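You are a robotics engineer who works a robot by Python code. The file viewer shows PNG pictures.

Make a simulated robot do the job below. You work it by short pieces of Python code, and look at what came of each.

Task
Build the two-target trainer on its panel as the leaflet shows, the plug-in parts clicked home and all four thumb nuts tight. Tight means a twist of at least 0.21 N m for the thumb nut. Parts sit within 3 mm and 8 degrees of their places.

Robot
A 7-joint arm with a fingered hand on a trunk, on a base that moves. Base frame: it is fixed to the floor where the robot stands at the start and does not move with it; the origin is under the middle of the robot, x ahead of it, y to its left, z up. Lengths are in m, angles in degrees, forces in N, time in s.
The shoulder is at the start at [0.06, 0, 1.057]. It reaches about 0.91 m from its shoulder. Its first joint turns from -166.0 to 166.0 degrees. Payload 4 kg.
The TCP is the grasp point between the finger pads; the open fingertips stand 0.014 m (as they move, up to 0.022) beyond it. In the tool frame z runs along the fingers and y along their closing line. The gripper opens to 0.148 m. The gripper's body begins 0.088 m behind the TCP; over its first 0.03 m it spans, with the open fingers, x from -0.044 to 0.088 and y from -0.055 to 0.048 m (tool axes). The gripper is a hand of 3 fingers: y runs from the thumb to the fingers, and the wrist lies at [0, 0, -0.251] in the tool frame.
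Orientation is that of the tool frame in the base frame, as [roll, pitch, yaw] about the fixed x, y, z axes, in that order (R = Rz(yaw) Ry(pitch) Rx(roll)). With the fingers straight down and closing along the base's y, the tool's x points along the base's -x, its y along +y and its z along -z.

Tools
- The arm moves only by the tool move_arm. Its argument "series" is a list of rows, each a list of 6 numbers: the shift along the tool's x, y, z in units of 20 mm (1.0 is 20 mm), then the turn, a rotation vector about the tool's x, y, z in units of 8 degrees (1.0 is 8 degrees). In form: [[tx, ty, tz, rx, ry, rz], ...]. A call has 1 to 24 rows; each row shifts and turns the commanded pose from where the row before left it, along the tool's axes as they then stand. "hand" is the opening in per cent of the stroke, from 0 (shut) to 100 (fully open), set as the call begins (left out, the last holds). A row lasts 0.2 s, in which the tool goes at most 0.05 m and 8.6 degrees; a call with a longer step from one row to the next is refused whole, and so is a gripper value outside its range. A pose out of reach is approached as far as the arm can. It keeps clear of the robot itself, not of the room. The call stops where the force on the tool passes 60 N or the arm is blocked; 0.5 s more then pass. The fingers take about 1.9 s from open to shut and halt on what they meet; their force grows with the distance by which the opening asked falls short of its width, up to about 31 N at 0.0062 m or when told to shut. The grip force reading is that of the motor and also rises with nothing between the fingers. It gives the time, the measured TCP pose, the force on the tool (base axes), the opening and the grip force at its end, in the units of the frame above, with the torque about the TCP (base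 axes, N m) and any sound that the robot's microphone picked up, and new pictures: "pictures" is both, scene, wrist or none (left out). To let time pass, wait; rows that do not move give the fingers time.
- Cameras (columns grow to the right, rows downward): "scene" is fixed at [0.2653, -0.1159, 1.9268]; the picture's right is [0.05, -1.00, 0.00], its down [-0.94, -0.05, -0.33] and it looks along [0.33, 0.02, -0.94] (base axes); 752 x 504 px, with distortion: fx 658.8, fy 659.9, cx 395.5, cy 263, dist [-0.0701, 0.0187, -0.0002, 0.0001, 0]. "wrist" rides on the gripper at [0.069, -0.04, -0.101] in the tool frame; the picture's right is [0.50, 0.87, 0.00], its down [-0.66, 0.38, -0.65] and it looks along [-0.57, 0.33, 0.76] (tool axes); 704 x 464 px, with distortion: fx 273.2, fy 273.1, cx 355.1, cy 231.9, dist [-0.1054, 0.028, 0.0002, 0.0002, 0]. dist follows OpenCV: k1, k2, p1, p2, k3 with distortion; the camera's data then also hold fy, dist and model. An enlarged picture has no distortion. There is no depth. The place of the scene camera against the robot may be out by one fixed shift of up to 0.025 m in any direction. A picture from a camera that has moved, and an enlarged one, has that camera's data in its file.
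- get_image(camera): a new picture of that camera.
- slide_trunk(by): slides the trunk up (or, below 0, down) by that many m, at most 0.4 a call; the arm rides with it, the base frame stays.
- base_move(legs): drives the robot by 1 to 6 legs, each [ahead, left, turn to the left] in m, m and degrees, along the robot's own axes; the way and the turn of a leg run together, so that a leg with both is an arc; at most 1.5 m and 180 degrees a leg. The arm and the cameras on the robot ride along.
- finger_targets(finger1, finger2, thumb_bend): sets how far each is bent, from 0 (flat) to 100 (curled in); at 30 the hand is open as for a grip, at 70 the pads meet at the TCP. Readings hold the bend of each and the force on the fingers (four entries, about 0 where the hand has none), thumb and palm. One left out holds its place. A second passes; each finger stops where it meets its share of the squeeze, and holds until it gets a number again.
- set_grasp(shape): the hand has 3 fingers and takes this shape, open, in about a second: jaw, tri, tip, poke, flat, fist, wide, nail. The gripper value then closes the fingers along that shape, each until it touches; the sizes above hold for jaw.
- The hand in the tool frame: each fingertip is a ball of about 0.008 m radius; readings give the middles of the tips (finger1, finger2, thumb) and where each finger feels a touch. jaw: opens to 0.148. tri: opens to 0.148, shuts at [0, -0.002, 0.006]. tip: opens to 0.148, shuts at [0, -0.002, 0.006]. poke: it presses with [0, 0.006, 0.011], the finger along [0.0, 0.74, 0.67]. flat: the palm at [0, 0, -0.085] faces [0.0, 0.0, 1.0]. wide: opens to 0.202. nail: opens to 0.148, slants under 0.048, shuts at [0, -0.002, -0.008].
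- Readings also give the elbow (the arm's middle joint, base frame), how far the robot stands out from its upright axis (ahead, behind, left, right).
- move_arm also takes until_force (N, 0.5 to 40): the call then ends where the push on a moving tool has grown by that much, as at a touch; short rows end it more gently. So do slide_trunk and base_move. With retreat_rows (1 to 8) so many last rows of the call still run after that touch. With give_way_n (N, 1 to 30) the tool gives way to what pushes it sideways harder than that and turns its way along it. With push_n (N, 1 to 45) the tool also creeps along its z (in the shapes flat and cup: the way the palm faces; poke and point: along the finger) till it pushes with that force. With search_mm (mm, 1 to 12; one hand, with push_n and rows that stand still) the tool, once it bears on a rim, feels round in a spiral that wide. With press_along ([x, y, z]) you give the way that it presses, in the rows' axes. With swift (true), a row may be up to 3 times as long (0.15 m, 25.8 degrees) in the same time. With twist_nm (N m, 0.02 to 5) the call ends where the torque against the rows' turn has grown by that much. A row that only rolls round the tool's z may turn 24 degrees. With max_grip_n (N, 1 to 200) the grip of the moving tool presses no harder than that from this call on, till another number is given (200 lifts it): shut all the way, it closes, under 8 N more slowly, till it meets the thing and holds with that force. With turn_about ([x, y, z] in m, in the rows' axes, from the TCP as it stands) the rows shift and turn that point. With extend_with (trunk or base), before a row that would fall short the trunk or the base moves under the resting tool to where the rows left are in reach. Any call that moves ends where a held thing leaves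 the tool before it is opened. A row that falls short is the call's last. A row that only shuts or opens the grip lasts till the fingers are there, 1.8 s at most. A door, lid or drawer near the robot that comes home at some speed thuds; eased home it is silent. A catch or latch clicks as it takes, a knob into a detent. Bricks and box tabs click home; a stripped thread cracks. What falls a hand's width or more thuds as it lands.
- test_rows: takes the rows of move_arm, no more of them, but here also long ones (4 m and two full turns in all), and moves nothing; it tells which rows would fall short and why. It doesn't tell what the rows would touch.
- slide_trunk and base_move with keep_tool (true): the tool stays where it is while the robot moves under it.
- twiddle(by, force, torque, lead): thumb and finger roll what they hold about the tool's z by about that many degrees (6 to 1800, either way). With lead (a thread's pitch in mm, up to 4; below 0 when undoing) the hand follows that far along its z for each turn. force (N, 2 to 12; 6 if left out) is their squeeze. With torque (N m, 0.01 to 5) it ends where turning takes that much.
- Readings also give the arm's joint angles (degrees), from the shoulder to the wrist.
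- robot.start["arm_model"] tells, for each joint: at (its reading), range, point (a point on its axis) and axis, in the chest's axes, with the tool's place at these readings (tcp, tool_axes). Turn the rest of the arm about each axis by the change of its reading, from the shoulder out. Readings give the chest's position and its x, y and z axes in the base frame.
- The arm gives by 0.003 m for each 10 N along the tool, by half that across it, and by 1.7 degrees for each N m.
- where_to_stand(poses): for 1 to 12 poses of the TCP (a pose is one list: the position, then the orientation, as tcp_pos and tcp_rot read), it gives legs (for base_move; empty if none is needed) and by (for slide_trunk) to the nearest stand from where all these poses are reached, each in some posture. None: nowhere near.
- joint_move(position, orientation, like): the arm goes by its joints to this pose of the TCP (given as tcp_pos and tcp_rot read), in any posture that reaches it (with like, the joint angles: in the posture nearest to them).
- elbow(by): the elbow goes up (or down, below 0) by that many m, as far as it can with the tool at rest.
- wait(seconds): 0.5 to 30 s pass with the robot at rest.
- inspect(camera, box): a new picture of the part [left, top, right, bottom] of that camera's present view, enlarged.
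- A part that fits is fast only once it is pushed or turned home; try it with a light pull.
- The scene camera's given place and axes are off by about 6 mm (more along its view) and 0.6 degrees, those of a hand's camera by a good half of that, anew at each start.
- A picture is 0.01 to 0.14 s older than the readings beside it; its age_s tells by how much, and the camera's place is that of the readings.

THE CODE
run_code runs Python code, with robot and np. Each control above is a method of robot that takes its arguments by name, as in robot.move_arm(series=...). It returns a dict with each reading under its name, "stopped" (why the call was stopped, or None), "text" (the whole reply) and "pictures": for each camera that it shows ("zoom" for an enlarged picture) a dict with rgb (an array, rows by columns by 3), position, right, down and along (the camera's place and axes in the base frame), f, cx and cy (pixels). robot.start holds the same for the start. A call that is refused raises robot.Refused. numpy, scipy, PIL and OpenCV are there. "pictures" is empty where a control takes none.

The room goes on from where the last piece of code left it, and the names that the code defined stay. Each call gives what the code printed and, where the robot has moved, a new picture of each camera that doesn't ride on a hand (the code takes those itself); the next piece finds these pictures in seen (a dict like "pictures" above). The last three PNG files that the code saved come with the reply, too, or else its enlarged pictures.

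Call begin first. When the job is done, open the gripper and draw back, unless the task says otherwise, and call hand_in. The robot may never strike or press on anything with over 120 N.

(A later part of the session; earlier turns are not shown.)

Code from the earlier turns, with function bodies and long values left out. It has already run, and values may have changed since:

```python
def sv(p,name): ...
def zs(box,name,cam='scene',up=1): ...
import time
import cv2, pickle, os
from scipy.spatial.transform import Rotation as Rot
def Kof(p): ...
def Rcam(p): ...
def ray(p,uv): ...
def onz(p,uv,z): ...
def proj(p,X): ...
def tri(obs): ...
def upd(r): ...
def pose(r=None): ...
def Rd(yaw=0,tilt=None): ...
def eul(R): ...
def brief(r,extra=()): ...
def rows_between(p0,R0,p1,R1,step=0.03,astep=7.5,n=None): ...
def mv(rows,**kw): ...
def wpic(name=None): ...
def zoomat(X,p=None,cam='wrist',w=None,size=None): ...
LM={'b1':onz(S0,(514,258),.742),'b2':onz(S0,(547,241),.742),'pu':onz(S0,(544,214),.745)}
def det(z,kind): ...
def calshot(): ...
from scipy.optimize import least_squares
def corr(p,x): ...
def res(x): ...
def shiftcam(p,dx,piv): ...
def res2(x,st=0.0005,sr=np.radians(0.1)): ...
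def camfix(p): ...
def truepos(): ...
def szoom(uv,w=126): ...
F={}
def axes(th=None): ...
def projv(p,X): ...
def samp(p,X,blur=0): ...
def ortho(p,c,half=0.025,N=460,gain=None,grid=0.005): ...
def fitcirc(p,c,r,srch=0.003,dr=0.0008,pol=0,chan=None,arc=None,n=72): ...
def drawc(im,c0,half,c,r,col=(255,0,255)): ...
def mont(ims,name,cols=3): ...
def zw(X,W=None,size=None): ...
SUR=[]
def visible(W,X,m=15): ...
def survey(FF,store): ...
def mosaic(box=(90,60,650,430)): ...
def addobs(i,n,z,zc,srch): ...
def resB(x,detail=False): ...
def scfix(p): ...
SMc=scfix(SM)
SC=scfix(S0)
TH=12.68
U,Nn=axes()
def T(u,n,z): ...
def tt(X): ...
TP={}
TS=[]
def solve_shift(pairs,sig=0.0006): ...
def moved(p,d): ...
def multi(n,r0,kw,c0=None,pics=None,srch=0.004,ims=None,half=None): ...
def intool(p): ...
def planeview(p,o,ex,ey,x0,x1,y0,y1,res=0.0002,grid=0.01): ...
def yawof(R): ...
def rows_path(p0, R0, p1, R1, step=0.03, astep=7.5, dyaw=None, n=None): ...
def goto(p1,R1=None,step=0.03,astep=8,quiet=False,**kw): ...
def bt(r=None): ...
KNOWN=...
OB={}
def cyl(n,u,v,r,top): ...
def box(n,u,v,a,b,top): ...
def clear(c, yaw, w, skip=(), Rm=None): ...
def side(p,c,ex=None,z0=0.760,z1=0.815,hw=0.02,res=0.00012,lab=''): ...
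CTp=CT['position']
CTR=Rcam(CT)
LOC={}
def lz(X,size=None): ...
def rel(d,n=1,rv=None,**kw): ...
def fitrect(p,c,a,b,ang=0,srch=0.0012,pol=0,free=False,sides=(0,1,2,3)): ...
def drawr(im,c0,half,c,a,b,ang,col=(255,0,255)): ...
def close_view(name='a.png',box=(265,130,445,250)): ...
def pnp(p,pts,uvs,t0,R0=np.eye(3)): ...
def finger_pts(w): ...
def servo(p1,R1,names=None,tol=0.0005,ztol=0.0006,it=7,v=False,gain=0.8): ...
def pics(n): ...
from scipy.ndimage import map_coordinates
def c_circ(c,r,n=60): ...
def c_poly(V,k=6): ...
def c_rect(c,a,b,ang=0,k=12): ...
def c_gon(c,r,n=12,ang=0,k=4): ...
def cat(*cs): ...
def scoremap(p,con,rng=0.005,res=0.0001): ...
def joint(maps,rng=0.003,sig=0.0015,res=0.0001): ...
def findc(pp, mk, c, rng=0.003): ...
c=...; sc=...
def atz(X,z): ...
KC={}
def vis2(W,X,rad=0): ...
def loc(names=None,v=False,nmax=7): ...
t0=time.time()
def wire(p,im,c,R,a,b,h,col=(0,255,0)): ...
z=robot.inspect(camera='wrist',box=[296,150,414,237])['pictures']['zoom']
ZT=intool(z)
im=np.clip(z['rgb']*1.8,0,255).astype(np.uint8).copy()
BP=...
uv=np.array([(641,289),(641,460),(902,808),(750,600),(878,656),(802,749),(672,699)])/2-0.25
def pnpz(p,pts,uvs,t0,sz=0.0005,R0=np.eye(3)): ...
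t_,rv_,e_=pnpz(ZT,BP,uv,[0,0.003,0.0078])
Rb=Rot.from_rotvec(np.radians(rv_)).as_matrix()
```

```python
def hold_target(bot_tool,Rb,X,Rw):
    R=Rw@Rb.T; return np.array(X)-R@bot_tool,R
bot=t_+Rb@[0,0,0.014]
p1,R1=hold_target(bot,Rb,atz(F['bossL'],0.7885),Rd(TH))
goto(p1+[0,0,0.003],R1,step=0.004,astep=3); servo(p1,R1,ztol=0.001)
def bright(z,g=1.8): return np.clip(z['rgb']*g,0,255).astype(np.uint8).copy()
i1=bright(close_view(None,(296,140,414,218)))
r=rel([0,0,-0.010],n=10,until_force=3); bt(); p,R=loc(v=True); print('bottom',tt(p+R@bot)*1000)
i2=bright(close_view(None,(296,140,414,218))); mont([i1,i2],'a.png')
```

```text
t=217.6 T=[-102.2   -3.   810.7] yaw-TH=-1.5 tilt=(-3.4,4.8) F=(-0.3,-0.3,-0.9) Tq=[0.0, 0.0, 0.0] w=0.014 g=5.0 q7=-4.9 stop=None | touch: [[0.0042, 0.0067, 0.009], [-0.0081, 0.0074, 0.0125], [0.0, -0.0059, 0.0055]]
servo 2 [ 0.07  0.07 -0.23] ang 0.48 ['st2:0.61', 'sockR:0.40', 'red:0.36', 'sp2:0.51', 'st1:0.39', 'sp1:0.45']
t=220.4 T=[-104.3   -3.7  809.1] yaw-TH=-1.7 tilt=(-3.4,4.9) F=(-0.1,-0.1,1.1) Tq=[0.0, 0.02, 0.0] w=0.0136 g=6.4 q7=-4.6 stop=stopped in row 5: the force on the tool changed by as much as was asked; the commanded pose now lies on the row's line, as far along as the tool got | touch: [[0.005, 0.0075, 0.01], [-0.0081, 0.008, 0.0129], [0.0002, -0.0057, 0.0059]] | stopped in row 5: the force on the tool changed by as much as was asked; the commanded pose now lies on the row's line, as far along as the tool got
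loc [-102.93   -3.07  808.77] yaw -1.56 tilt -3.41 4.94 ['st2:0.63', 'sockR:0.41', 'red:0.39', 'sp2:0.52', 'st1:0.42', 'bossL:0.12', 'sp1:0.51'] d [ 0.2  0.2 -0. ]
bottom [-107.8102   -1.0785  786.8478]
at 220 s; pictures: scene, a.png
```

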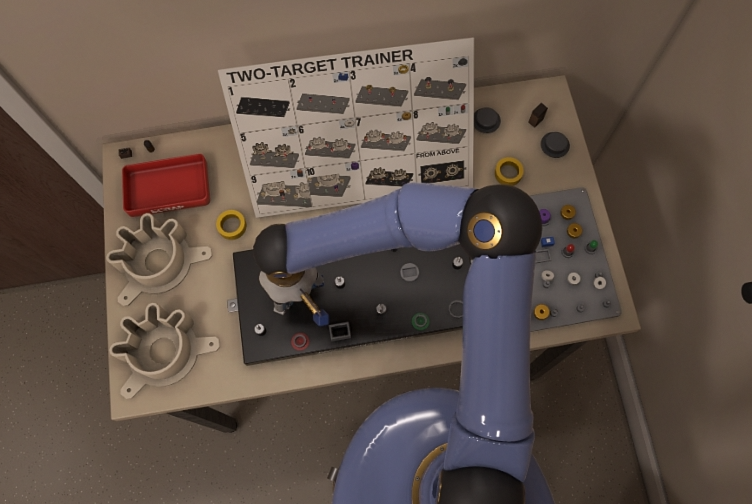

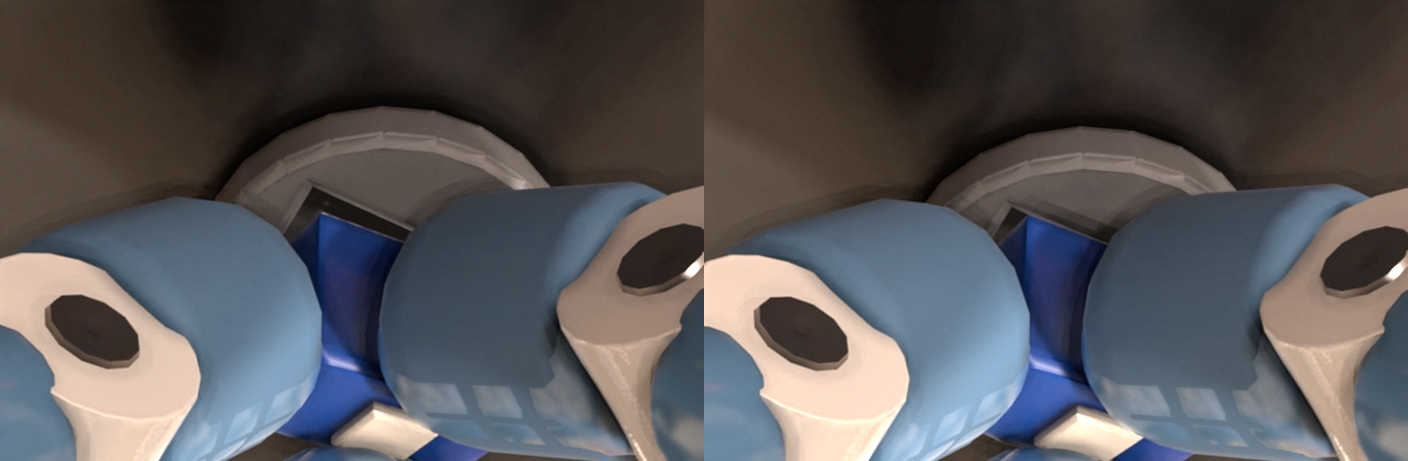

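```python
z=robot.inspect(camera='wrist',box=[296,160,414,238])['pictures']['zoom']; ZW=moved(camfix(z),LOC['d'])
im=bright(z); wire(ZW,im,atz(F['bossL'],0.7848),Rd(TH),0.015,0.023,0.0001,(255,0,0))
sv(cv2.resize(im,None,fx=2,fy=2,interpolation=cv2.INTER_CUBIC),'a.png')
```

```text
at 220 s; pictures: a.png
```

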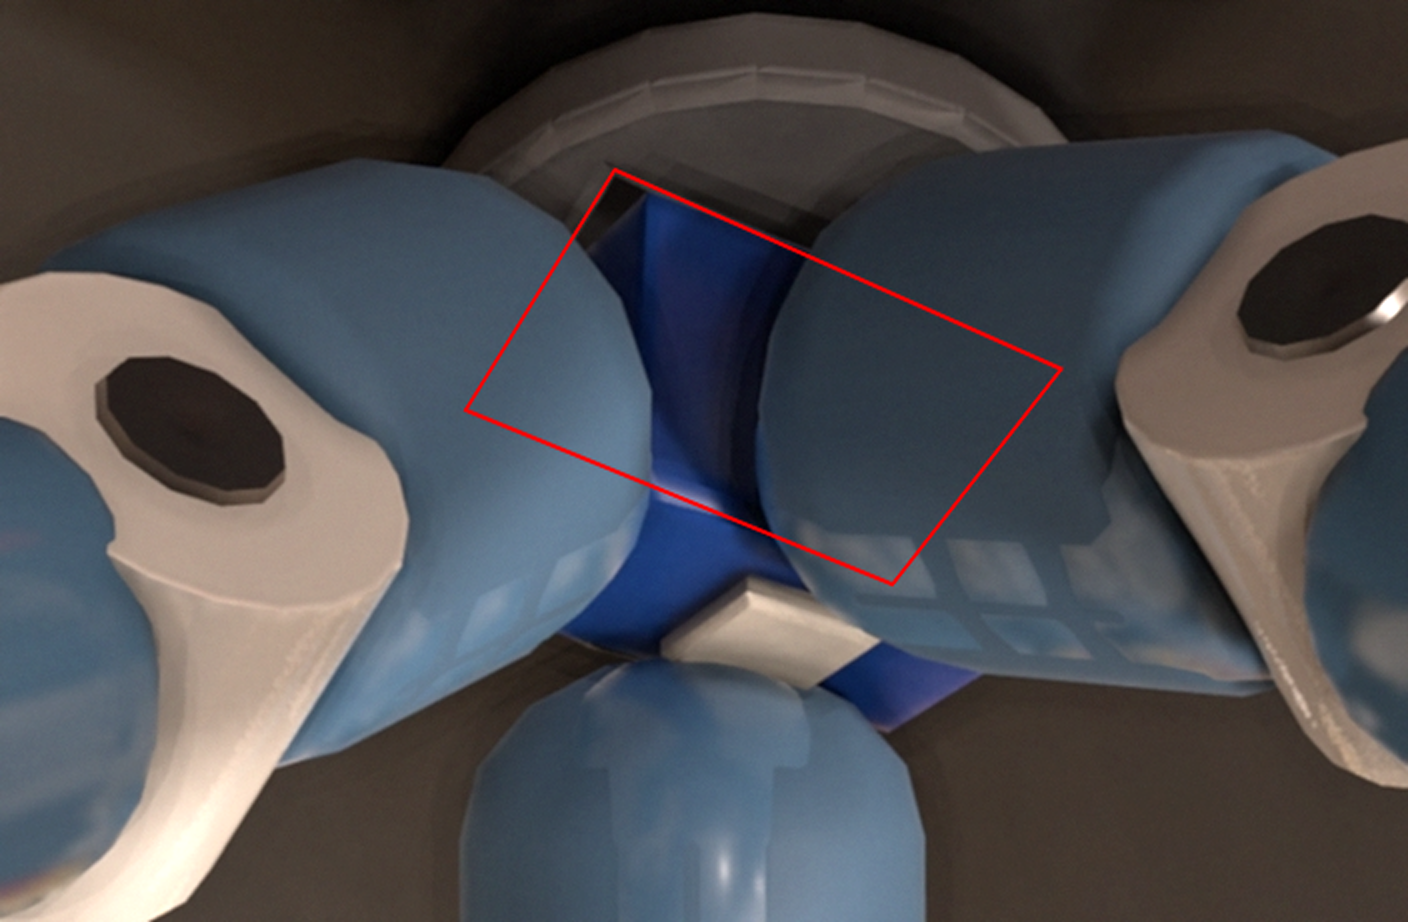

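```python
BP=[[.007,-.011,.014],[.007,-.011,0.0006],[-.0068,.0108,0.0002],[.0034,-.0034,-.0013],[-.0034,.0034,-.0014],[-.0034,-.0034,-.0014]]
uv=np.array([(648,195),(654,478),(885,732),(750,587),(808,689),(662,655)])/2-0.25
for z0 in (0.007,0.0085,0.010):
    t2,rv2,e2=pnpz(intool(z),BP,uv,[0,0.003,z0],sz=0.0003); Rb2=Rot.from_rotvec(np.radians(rv2)).as_matrix(); print(t2*1000,rv2,e2)
    V=np.array([[sx*.007,sy*.011,sz*.014] for sz in (0,1) for sx,sy in ((1,1),(-1,1),(-1,-1),(1,-1))])@Rb2.T+t2
    print(np.array([tt(LOC['p']+LOC['R']@v)*1000+[107.6,0,0] for v in V]).round(1))
    print(Rot.from_matrix(Rd(TH).T@LOC['R']@Rb2).as_rotvec(degrees=True))
```

```text
[-1.2961  4.1273  7.7359] [15.2438 22.679   3.5324] [-0.7 -5.  -1.7 -1.4  0.8 -1.7  2.9  4.  -3.1  2.7  1.8  2.3  2.5]
[[-11.4  -7.1 801.3]
 [ -9.8   6.2 797.1]
 [ 11.7   5.  801.6]
 [ 10.1  -8.2 805.8]
 [ -8.9 -11.5 788.2]
 [ -7.3   1.8 784. ]
 [ 14.2   0.6 788.6]
 [ 12.6 -12.6 792.8]]
[11.3417 18.0612  4.8517]
[-2.0889  4.5996  9.0277] [14.8607 22.429   3.3238] [-0.4 -3.6 -1.7 -1.7  0.6 -1.8  2.6  3.5 -3.2  2.3  2.1  1.8  1.8]
[[-11.9  -6.2 800.1]
 [-10.4   7.1 796. ]
 [ 11.1   6.  800.4]
 [  9.6  -7.3 804.5]
 [ -9.5 -10.6 787.1]
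 [ -8.    2.7 782.9]
 [ 13.6   1.6 787.3]
 [ 12.1 -11.7 791.4]]
[10.971  17.7994  4.6365]
[-2.8883  5.0757 10.3303] [14.4762 22.185   3.1135] [-0.2 -2.3 -1.8 -2.   0.5 -1.8  2.4  3.1 -3.3  2.   2.4  1.4  1.1]
[[-12.4  -5.3 799. ]
 [-11.    8.  794.9]
 [ 10.6   6.9 799.1]
 [  9.1  -6.4 803.2]
 [-10.1  -9.6 785.9]
 [ -8.6   3.7 781.8]
 [ 12.9   2.7 786. ]
 [ 11.5 -10.7 790.1]]
[10.5989 17.5437  4.4193]
at 220 s; pictures: none, as the robot has not moved
```

```python
r=rel(0.0036*Nn-0.0013*U,n=3,rest=1); bt(); i1=bright(close_view(None,(296,160,414,238)))
r=rel([0,0,-0.002],n=2,until_force=2); bt(); i2=bright(close_view(None,(296,160,414,238)))
r=mv([[0]*6]*2,hand=20); bt(); i3=bright(close_view(None,(296,160,414,238)))
loc(v=True)
mont([i1,i2,i3],'a.png',cols=2)
```

```text
t=222.0 T=[-103.7   -0.7  810. ] yaw-TH=-1.7 tilt=(-3.4,4.9) F=(-0.3,0.1,0.2) Tq=[0.01, 0.02, 0.0] w=0.0136 g=6.5 q7=-5.1 stop=None | touch: [[0.0053, 0.0057, 0.0093], [-0.0074, 0.0072, 0.0137], [0.0008, -0.0055, 0.0058]]
t=222.9 T=[-104.2   -2.   807.4] yaw-TH=-1.7 tilt=(-3.4,4.9) F=(-0.1,-0.5,-0.6) Tq=[0.0, 0.0, 0.01] w=0.0135 g=5.9 q7=-4.9 stop=None | touch: [[0.0049, 0.007, 0.0098], [-0.0079, 0.0087, 0.0135], [0.0001, -0.0051, 0.0064]]
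t=224.5 T=[-104.1   -1.9  807.4] yaw-TH=-1.7 tilt=(-3.4,4.9) F=(0.2,0.1,0.3) Tq=[-0.04, 0.01, 0.03] w=0.0298 g=0.0 q7=-4.9 stop=None | mean force: [-0.3, -0.11, -0.02]
loc [-104.08    0.15  806.59] yaw -1.58 tilt -3.39 4.85 ['st2:0.64', 'sockR:0.33', 'red:0.35', 'sp2:0.56', 'st1:0.35', 'bossLp:0.17', 'bossL:0.30', 'sp1:0.48'] d [-0.6  0.4 -0.3]
at 225 s; pictures: scene, a.png
```

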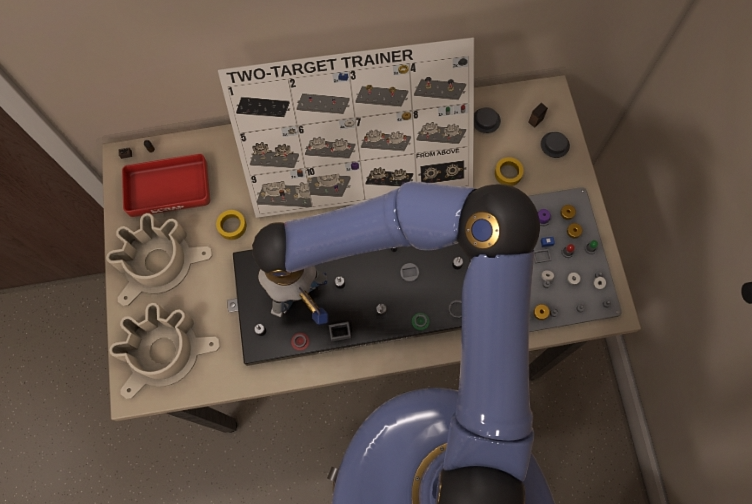

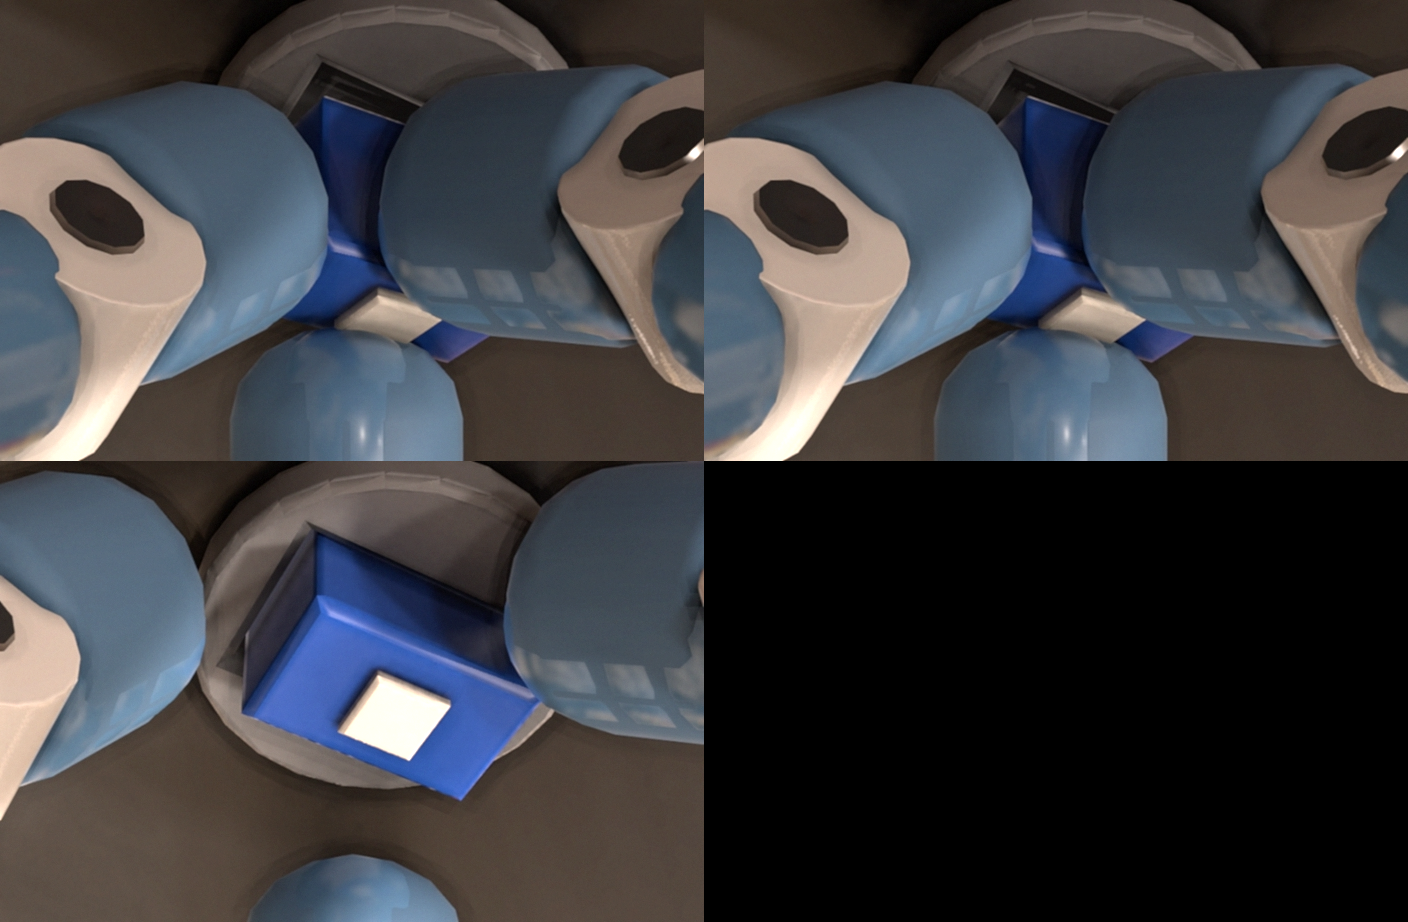

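```python
def height_at(z,uv,X):
    o,v=ray(z,uv); s=((X[:2]-o[:2])@v[:2])/(v[:2]@v[:2]); q=o+s*v; return q[2],np.linalg.norm(q[:2]-X[:2])
def blue_h(X):
    z=lz(atz(X,0.797)); d=det(z,'b'); return np.array(height_at(z,d[1],X))*1000
print(blue_h(F['bossL']))
rel([0,0,0.02],n=2); goto(atz(F['bossL'],0.825),Rd(TH),hand=0,max_grip_n=15); mv([[0]*6]*2)
servo(atz(F['bossL'],0.817),Rd(TH),tol=0.0008,ztol=0.002)
def press(fmax,dz=0.001,n=20,stop_on_click=True):
    for k in range(n):
        r=rel([0,0,-dz],rest=2); ex=[l for l in r['text'].split('\n') if l.split(':')[0] not in KNOWN and not l.startswith(('touch','mean force'))]
        print(round(r['tcp_pos'][2]*1000,1),r['mean force'],ex)
        if r['mean force'][2]>fmax or r['stopped'] or (stop_on_click and any('click' in l for l in ex)): break
    return r
r=press(22)
sv(bright(close_view(None)),'a.png')
```

```text
[794.6951   0.2064]
t=226.1 T=[-106.7    0.9  825.1] yaw-TH=-0.2 tilt=(-0.4,0.2) F=(-0.2,0.4,0.4) Tq=[0.0, -0.01, -0.01] w=0.017 g=0.0 q7=-12.4 stop=None
servo 1 [ 0.54 -0.42 -1.63] ang 0.37 ['st2:0.61', 'sockR:0.36', 'st1:0.53', 'sp2:0.58', 'red:0.37', 'bossLp:0.22', 'bossL:0.33', 'sp1:0.51', 'pinL:0.20']
818.9 [-0.07, -0.08, -0.04] []
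817.4 [0.17, 0.22, 0.02] []
817.1 [-0.34, -0.11, -0.26] []
813.5 [0.09, -0.09, -0.41] []
813.4 [-0.02, -0.03, 0.57] []
813.5 [-0.1, 0.04, -0.06] []
812.5 [0.31, -0.3, 0.58] []
812.5 [0.97, 1.98, 3.64] ['heard: snap']
812.7 [0.03, 0.61, 6.03] []
812.6 [1.75, 0.75, 9.14] []
812.5 [0.61, 0.61, 11.77] []
812.5 [2.55, 1.86, 14.49] []
812.4 [3.03, 0.75, 16.43] []
812.2 [2.53, 0.14, 16.06] []
812.1 [2.14, 1.78, 18.73] []
812.1 [2.16, 1.7, 20.99] []
812.0 [0.1, 1.21, 23.94] []
at 240 s; pictures: scene, a.png
```

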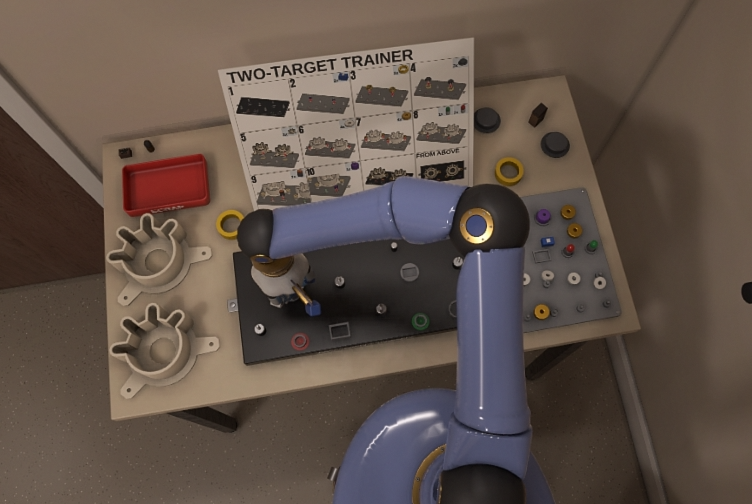

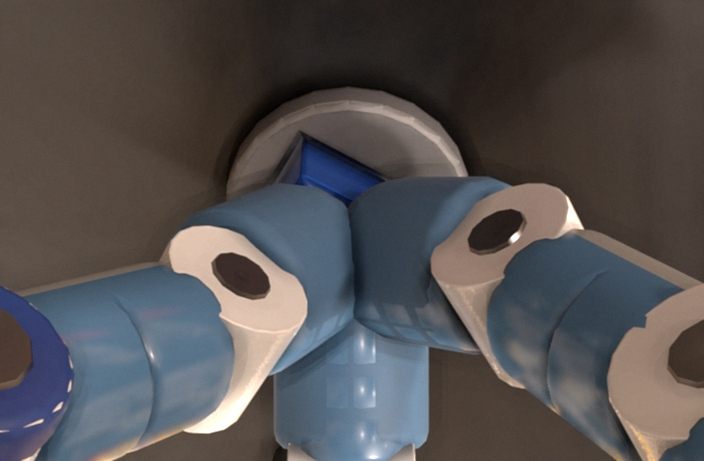

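```python
def extra(r): return [l for l in r['text'].split('\n') if l.split(':')[0] not in KNOWN and not l.startswith(('touch','mean force'))]
def press(fmax,dz=0.001,n=20,after=2):
    left=None
    for k in range(n):
        r=rel([0,0,-dz],rest=2); ex=extra(r)
        print(round(r['tcp_pos'][2]*1000,1),r['mean force'],ex)
        if left is None and any('heard' in l for l in ex): left=after
        if left is not None:
            if left==0: break
            left-=1
        if r['mean force'][2]>fmax or r['stopped']: break
    return r
rel([0,0,0.03],n=4); mv([[0]*6]*2,hand=30); loc(v=True); print(blue_h(F['bossL'])); sv(bright(lz(atz(F['bossL'],0.79))),'a.png')
box('blueL',-107.6,0,22,14,795.5)
for yaw in (180,0,-90,90):
    off=Rd(TH+yaw-2.3)@np.array([0,3.7 if abs(yaw)==90 else -2.3,0])
    print(yaw,[clear(np.array([373.4+off@U,19.1+off@Nn,z]),yaw-2.3,w,skip=('b2',)) for z in (781,782,783,784) for w in (15,26)])
```

```text
loc [-109.39    0.91  832.43] yaw 0.19 tilt 0.09 -0.26 ['st2:0.57', 'sockR:0.34', 'st1:0.55', 'sp2:0.58', 'red:0.36', 'bossLp:0.32', 'sp1:0.53', 'bossL:0.62', 'pinL:0.19'] d [-1.1  0.4 -0.2]
[795.167    0.0968]
180 [(-2.6, 'nest2'), (-0.6, 'nest2'), (-1.9, 'nest2'), (-0.0, 'nest2'), (-1.1, 'nest2'), (0.6, 'nest2'), (-0.2, 'nest2'), (1.3, 'nest2')]
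0 [(-4.5, 'nest2'), (-4.5, 'nest2'), (-3.5, 'nest2'), (-3.5, 'nest2'), (-2.5, 'nest2'), (-2.5, 'nest2'), (-1.5, 'nest2'), (-1.5, 'nest2')]
-90 [(-4.5, 'nest2'), (-4.5, 'nest2'), (-3.5, 'nest2'), (-3.5, 'nest2'), (-2.5, 'nest2'), (-2.5, 'nest2'), (-1.5, 'nest2'), (-1.5, 'nest2')]
90 [(-7.9, 'ledR'), (-9.3, 'ledR'), (-7.0, 'ledR'), (-9.3, 'ledR'), (-6.4, 'ledR'), (-8.9, 'ledR'), (-6.1, 'ledR'), (-8.9, 'ledR')]
at 242 s; pictures: scene, a.png
```

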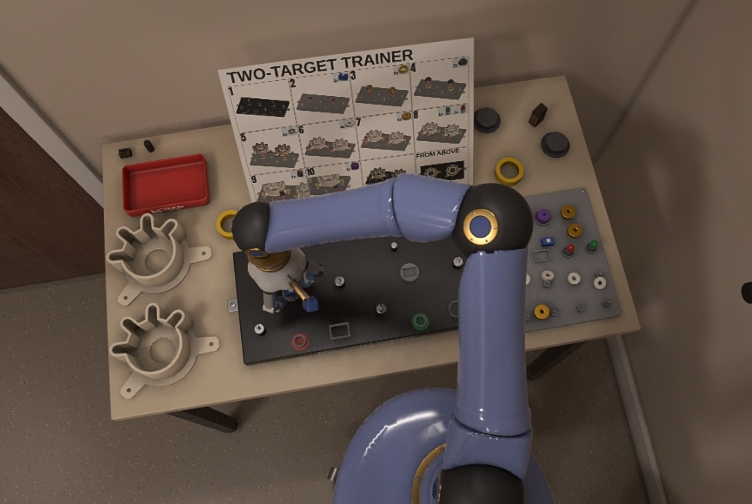

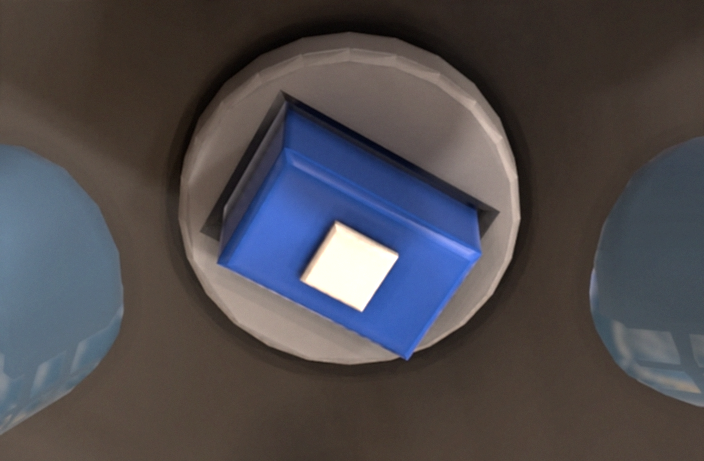

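```python
KC['blueL']=c_rect(atz(F['bossL'],0.7952),0.0068,0.0068,k=6)
for n in ('nest1','nest2','nestpu','nestor','nestR','nestG'): OB[n]=OB[n][:-1]+(768.7,)
OB['tray']=OB['tray'][:-1]+(763.8,)
Rg=Rd(TH+180-2.3); pg=atz(LM['b2'],0.7830)-Rg@[0,0.003,0]
rel([0,0,0.04],n=2); goto(T(0.15,-0.02,0.89),Rd(TH-90),quiet=True,hand=18); goto(atz(pg,0.87),Rg,quiet=True); goto(atz(pg,0.803),Rg)
servo(atz(pg,0.80),Rg,tol=0.001,ztol=0.002)
rel([0,0,-0.014],n=3,rest=1); servo(pg,Rg,ztol=0.0004); bt()
i1=bright(close_view(None))
r=mv([[0]*6]*2,hand=0,max_grip_n=6); bt(); print(r['fingertips'],r['finger forces']); loc(v=True); p_g=LOC['p']
i2=bright(close_view(None)); mont([i1,i2],'a.png')
```

```text
t=250.2 T=[368.4  20.7 803.1] yaw-TH=177.8 tilt=(-0.0,-0.1) F=(0.4,-0.4,-0.3) Tq=[-0.01, 0.01, -0.01] w=0.0269 g=0.1 q7=98.6 stop=None
servo 1 [ 0.27 -0.4  -1.04] ang 0.21 ['pu:0.64', 'b2:0.66', 'nest:0.25', 'nest1:0.49', 'w3:0.24']
servo 5 [-0.18 -0.43  0.34] ang 0.27 ['pu:0.69', 'b2:0.69', 'nest:0.18', 'nest1:0.35', 'w3:0.28']
t=254.2 T=[369.6  19.3 784.1] yaw-TH=177.8 tilt=(0.1,-0.1) F=(0.9,0.1,-0.7) Tq=[0.02, 0.01, 0.0] w=0.0269 g=0.1 q7=101.8 stop=None
t=255.5 T=[369.2  19.6 784.6] yaw-TH=177.8 tilt=(0.1,-0.1) F=(0.5,-0.9,-0.1) Tq=[0.01, -0.02, 0.01] w=0.014 g=5.6 q7=101.8 stop=None | mean force: [0.03, -0.44, 0.3] | touch: [[0.0072, 0.0066, 0.0056], [-0.0092, 0.0068, 0.0081], [-0.0007, -0.0061, 0.0048]]
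[[0.013, 0.0069, 0.005], [-0.0126, 0.0076, 0.0065], [0.0001, -0.0117, 0.0051]] [4.3, 5.2, 0.0, 0.0, 4.1, 0.0]
loc [371.25  19.44 782.89] yaw 177.85 tilt 0.19 -0.16 ['pu:0.74', 'b2:0.12', 'nest1:0.42', 'w3:0.28'] d [-0.1 -0.4 -1. ]
at 256 s; pictures: scene, a.png
```

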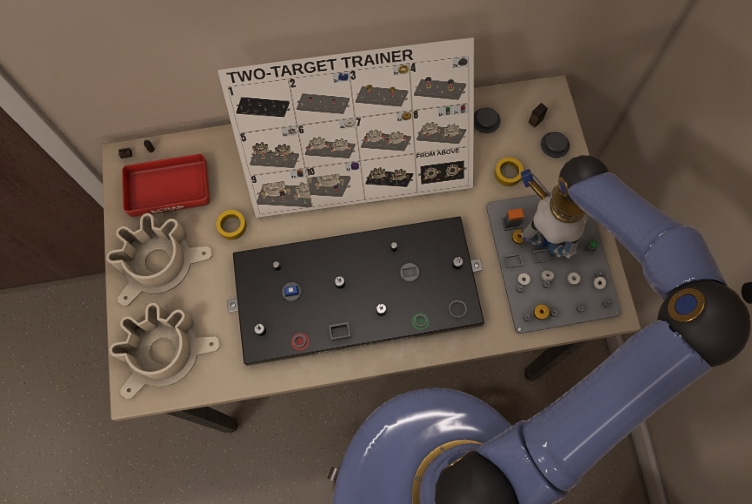

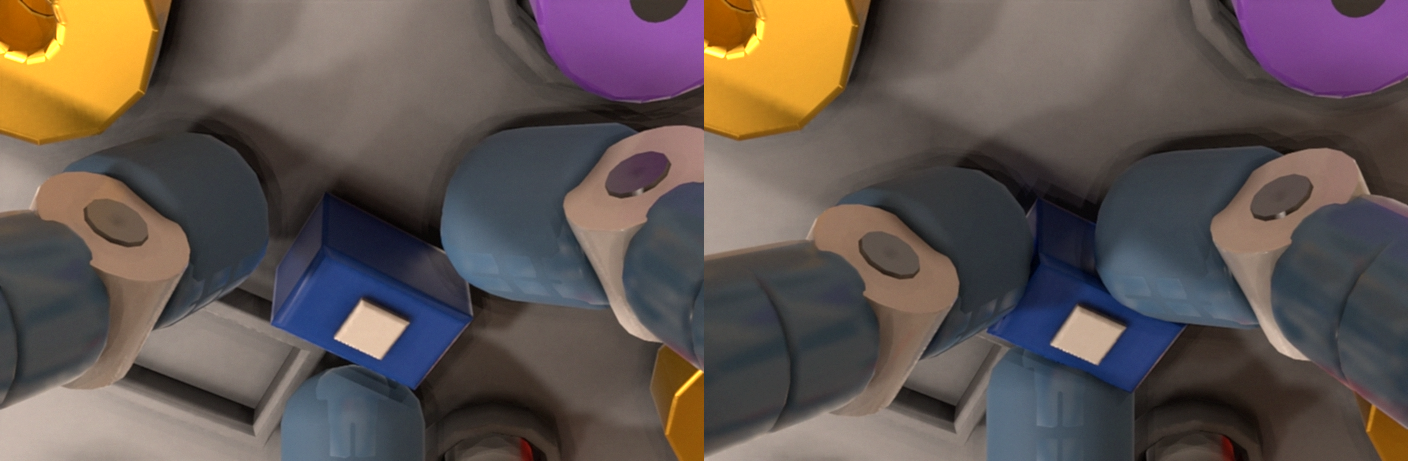

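```python
KC.pop('b2'); OB.pop('b2')
rel([0,0,0.012],n=3); rel([0,0,0.06],n=3); bt()
goto(atz(F['bossR'],0.855)-Rd(TH+180)@[0,0.004,0],Rd(TH+180),quiet=True); goto(atz(F['bossR'],0.812)-Rd(TH+180)@[0,0.004,0],Rd(TH+180)); loc(v=True)
z=robot.inspect(camera='wrist',box=[296,160,414,238])['pictures']['zoom']; ZT=intool(z)
sv(cv2.resize(bright(z,1.5),None,fx=2,fy=2,interpolation=cv2.INTER_CUBIC),'a.png')
```

```text
t=257.5 T=[369.1  21.2 856.4] yaw-TH=177.8 tilt=(0.1,-0.0) F=(-0.6,0.1,-0.7) Tq=[0.01, 0.03, -0.02] w=0.0134 g=5.8 q7=97.9 stop=None | touch: [[0.0073, 0.007, 0.005], [-0.007, 0.0076, 0.0066], [-0.0004, -0.0066, 0.0052]]
t=260.6 T=[103.1  -0.7 813.3] yaw-TH=-179.7 tilt=(-0.2,0.2) F=(-0.2,-0.5,0.2) Tq=[0.02, -0.01, -0.02] w=0.0133 g=5.8 q7=139.0 stop=None | touch: [[0.0072, 0.0063, 0.005], [-0.0069, 0.0081, 0.0062], [-0.0001, -0.0059, 0.0052]]
loc [105.49  -1.9  812.4 ] yaw -179.76 tilt -0.34 0.17 ['pinR:0.51', 'st2:0.91', 'bossR:0.13', 'sp2:0.66', 'sockG:0.66'] d [-0.4 -0.2 -0.6]
at 261 s; pictures: scene, a.png
```

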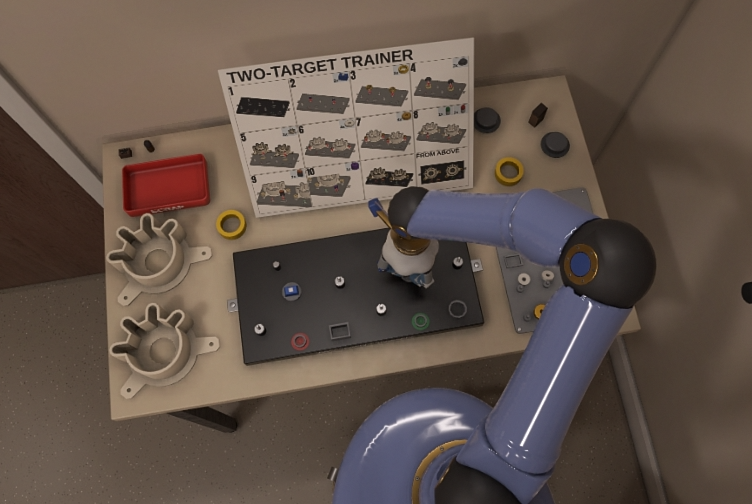

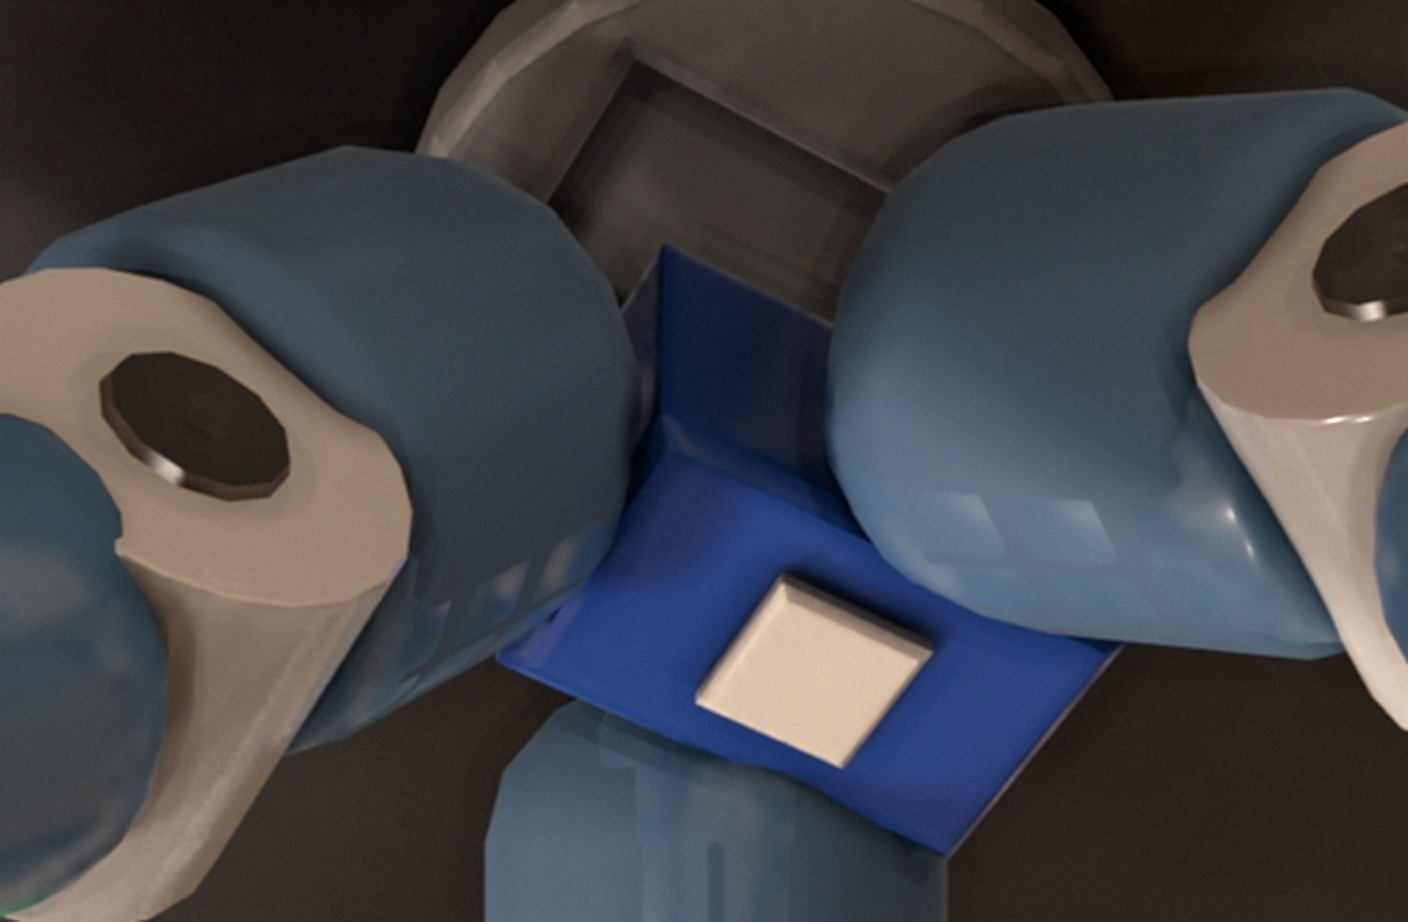

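```python
BP=[[.007,-.011,.014],[.007,-.011,0.0006],[-.0068,.0108,0.0002],[-.0068,-.0108,0.0002],[.0034,-.0034,-.0013],[.0034,.0034,-.0013],[-.0034,.0034,-.0014],[-.0034,-.0034,-.0014]]
uv=np.array([(665,243),(662,417),(946,857),(496,660),(786,581),(934,652),(842,768),(695,700)])/2-0.25
t_,rv_,e_=pnpz(ZT,BP,uv,[0,0.004,0.005]); print(t_*1000,rv_,e_)
Rb=Rot.from_rotvec(np.radians(rv_)).as_matrix(); bot=t_+Rb@[0,0,0.014]; print('bottom',bot*1000)
p1,R1=hold_target(bot,Rb,atz(F['bossR'],0.7885),Rd(TH+180))
goto(p1+[0,0,0.002],R1,step=0.004,astep=3); servo(p1,R1,ztol=0.001)
i1=bright(close_view(None,(296,160,414,238)))
r=rel([0,0,-0.009],n=9,until_force=3); bt(); p,R=loc(v=True); print('bottom',tt(p+R@bot)*1000)
i2=bright(close_view(None,(296,160,414,238))); mont([i1,i2],'a.png')
```

```text
[-0.2314  5.0353  4.6222] [ 0.1142 -0.2598 -0.1743] [ 0.  -1.4  0.2 -1.5 -0.9  0.7  2.7  1.6 -0.8  1.1 -2.3 -0.3 -0.5 -1.   1.6  0.6 -0.8]
bottom [-0.2949  5.0075 18.622 ]
t=261.2 T=[105.1  -0.4 810. ] yaw-TH=179.9 tilt=(0.3,0.1) F=(0.1,-0.1,-0.3) Tq=[0.05, 0.02, 0.01] w=0.0133 g=5.8 q7=140.0 stop=None | touch: [[0.0073, 0.0067, 0.0047], [-0.007, 0.008, 0.0059], [0.0006, -0.0059, 0.0052]]
servo 6 [ 0.79 -0.2  -0.  ] ang 0.32 ['pinR:0.56', 'st2:0.90', 'sp2:0.64', 'sockG:0.43']
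t=267.3 T=[101.2   1.4 802.5] yaw-TH=179.9 tilt=(0.3,0.1) F=(0.4,-0.6,1.1) Tq=[0.0, -0.02, -0.01] w=0.0148 g=5.9 q7=141.3 stop=stopped in row 7: the force on the tool changed by as much as was asked; the commanded pose now lies on the row's line, as far along as the tool got | touch: [[0.0067, 0.0064, 0.0044], [-0.0073, 0.0081, 0.005], [0.0003, -0.0058, 0.0046]] | stopped in row 7: the force on the tool changed by as much as was asked; the commanded pose now lies on the row's line, as far along as the tool got
loc [102.11   0.49 801.86] yaw 179.74 tilt 0.21 0.07 ['pinR:0.64', 'st2:0.46', 'bossR:0.15', 'sp2:0.63', 'sockG:0.60'] d [1.1 0.4 0.3]
bottom [107.1887   0.1982 783.2595]
at 267 s; pictures: scene, a.png
```

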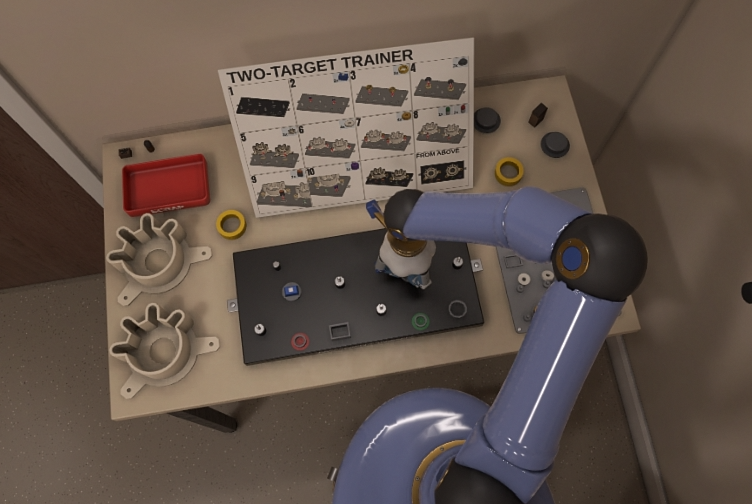

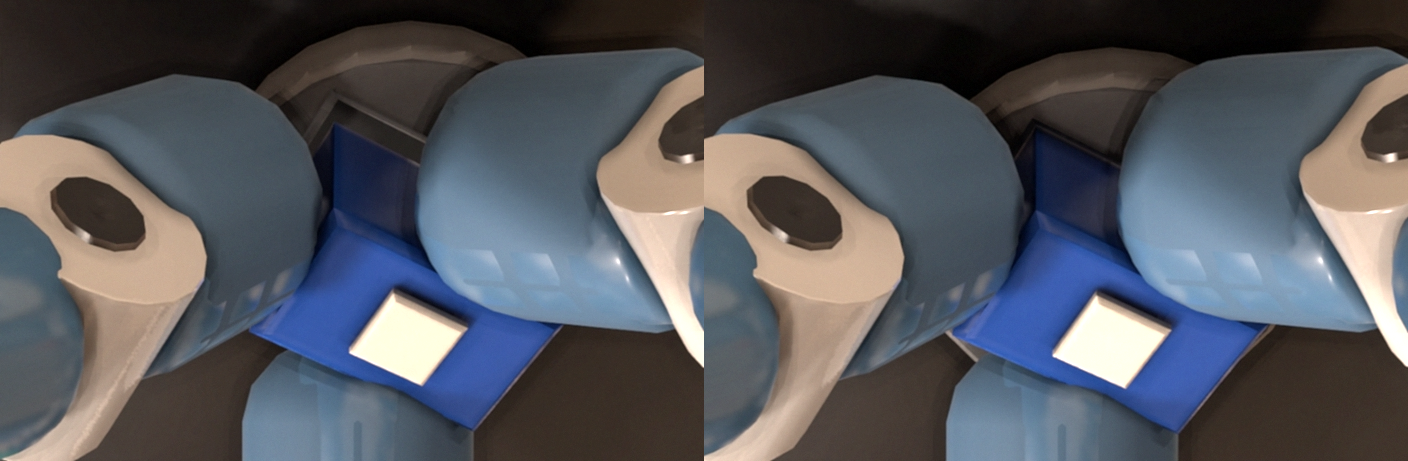

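```python
rel([0,0,0.0005]); r=mv([[0]*6]*2,hand=22); bt(); loc(v=True); print(blue_h(F['bossR']))
rel([0,0,0.022],n=2); goto(atz(F['bossR'],0.823),Rd(TH+180),hand=0,max_grip_n=15); mv([[0]*6]*3)
servo(atz(F['bossR'],0.816),Rd(TH+180),tol=0.001,ztol=0.002)
r=press(22)
rel([0,0,0.03],n=4); mv([[0]*6]*2,hand=30); loc(v=True); print(blue_h(F['bossR'])); sv(bright(lz(atz(F['bossR'],0.79))),'a.png')
```

```text
t=269.2 T=[ 99.8   1.2 803.6] yaw-TH=179.9 tilt=(0.3,0.1) F=(-0.4,0.4,-0.1) Tq=[0.0, -0.01, 0.03] w=0.0318 g=0.0 q7=141.3 stop=None | mean force: [0.08, -0.12, 0.1]
loc [100.88   0.89 802.56] yaw 179.82 tilt 0.32 0.10 ['pinR:0.59', 'st2:0.67', 'bossRp:0.17', 'bossR:0.48', 'sp2:0.64', 'sockG:0.64'] d [-0.   1.4 -0.3]
[795.4919   0.0926]
t=270.7 T=[107.9  -1.3 822.8] yaw-TH=179.8 tilt=(-0.2,0.1) F=(-0.4,-0.0,-0.3) Tq=[-0.05, -0.02, -0.01] w=0.0207 g=0.1 q7=137.9 stop=None
servo 3 [ 0.27 -0.04 -0.63] ang 0.15 ['pinR:0.57', 'st2:0.86', 'bossRp:0.14', 'bossR:0.31', 'sp2:0.62', 'st3:0.71', 'sp3:0.38', 'sockG:0.63']
816.1 [0.36, -0.47, -0.02] []
814.8 [0.08, 0.0, -0.35] []
812.7 [-0.01, -0.35, 0.05] []
813.7 [-0.04, -0.2, 0.21] []
812.9 [-1.0, -0.38, 1.26] ['heard: snap']
812.8 [-0.62, -0.54, 3.76] []
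812.8 [-0.43, -2.14, 4.09] []
loc [105.74   0.48 839.56] yaw -179.92 tilt -0.08 -0.15 ['pinR:0.56', 'st2:0.89', 'bossRp:0.24', 'bossR:0.68', 'sp2:0.61', 'sp4:0.42', 'sockG:0.71'] d [-0.5 -0.9  0.5]
[795.2748   0.1806]
at 281 s; pictures: scene, a.png
```

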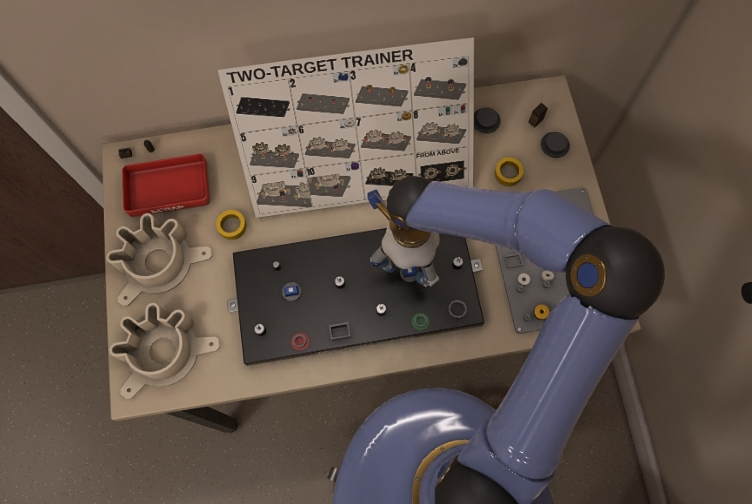

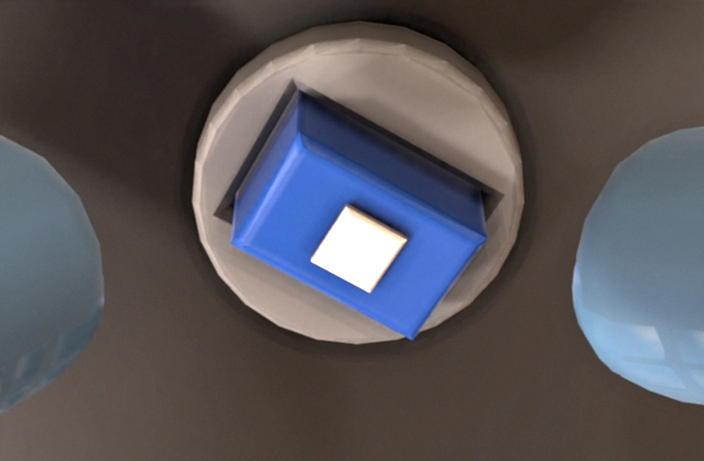

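```python
KC['blueR']=c_rect(atz(F['bossR'],0.7953),0.0068,0.0068,k=6); box('blueR',107.6,0,22,14,795.5)
for n,uv in [('FL',(64,882)),('FR',(1350,660)),('BL',(44,213)),('BR',(1168,50)),('leafBL',(421,392)),('leafBR',(942,322))]:
    print(n,tt(onz(SMc,np.array(uv)*2.5,0.760))*1000)
for z in (0.7,0.8,0.9): print(z,tt(onz(SMc,np.array((860,804))*2.5,z))*1000)
print('base',tt([0.1825,-0.2492,0])*1000)
print('leaf top R',tt(tri([(SC,(474,39)),(camfix(SUR[0]['full']),(352,232))])[0]) if False else [np.round(tt(onz(SC,(474,39),z))*1000) for z in (0.95,1.0,1.05)])
TP['ring1']=onz(SMc,np.array((360,404))*2.5,0.7751); c,r1,q=fitcirc(SMc,TP['ring1'],0.0185,pol=-1,dr=0.001); TP['ring1']=c; print('ring1',tt(c)*1000,r1,q)
print(fitcirc(SMc,TP['ring1'],0.027,chan=[-1,-1,2],dr=0.002)[1:])
for n in ('ring1','ring2','cap1','cap2'):
    print(n,robot.where_to_stand(poses=[list(atz(TP[n],0.78))+eul(Rd(TH))])['text'])
goto(T(0.1,-0.06,0.93),Rd(TH-210),hand=100); W=wpic('a.png')
z=robot.inspect(camera='wrist',box=[180,140,540,380])['pictures']['zoom']; sv(bright(z,1.3),'b.png'); ZB=camfix(z)
```

```text
FL [-450.6765 -168.765   760.    ]
FR [ 504.856  -168.5168  760.    ]
BL [-450.3386  379.1463  760.    ]
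BR [506.201  376.0015 760.    ]
leafBL [-159.9701  166.7743  760.    ]
leafBR [260.7629 156.6944 760.    ]
0.7 [ 127.0434 -203.555   700.    ]
0.8 [ 117.9015 -216.4366  800.    ]
0.9 [ 108.7595 -229.3182  900.    ]
base [ 116.6108 -448.9919    0.    ]
leaf top R [array([284., 356., 950.]), array([ 271.,  319., 1000.]), array([ 257.,  283., 1050.])]
ring1 [-206.8514  155.3325  775.1   ] 0.01854203688627916 0.7222222222222222
(np.float64(0.027128424781559184), 0.75)
ring1 legs: [[0.075, 0.075, 0.0]]
by: 0.0
ring2 legs: [[0.075, -0.075, 0.0]]
by: 0.0
cap1 legs: [[0.15, -0.075, 0.0]]
by: 0.0
cap2 legs: [[0.15, -0.075, 0.0]]
by: 0.0
t=282.4 T=[100.2 -59.2 931.8] yaw-TH=149.7 tilt=(0.1,0.1) F=(0.0,-0.8,-0.4) Tq=[0.03, 0.01, -0.01] w=0.1357 g=0.0 q7=150.0 stop=None
at 282 s; pictures: scene, a.png, b.png
```

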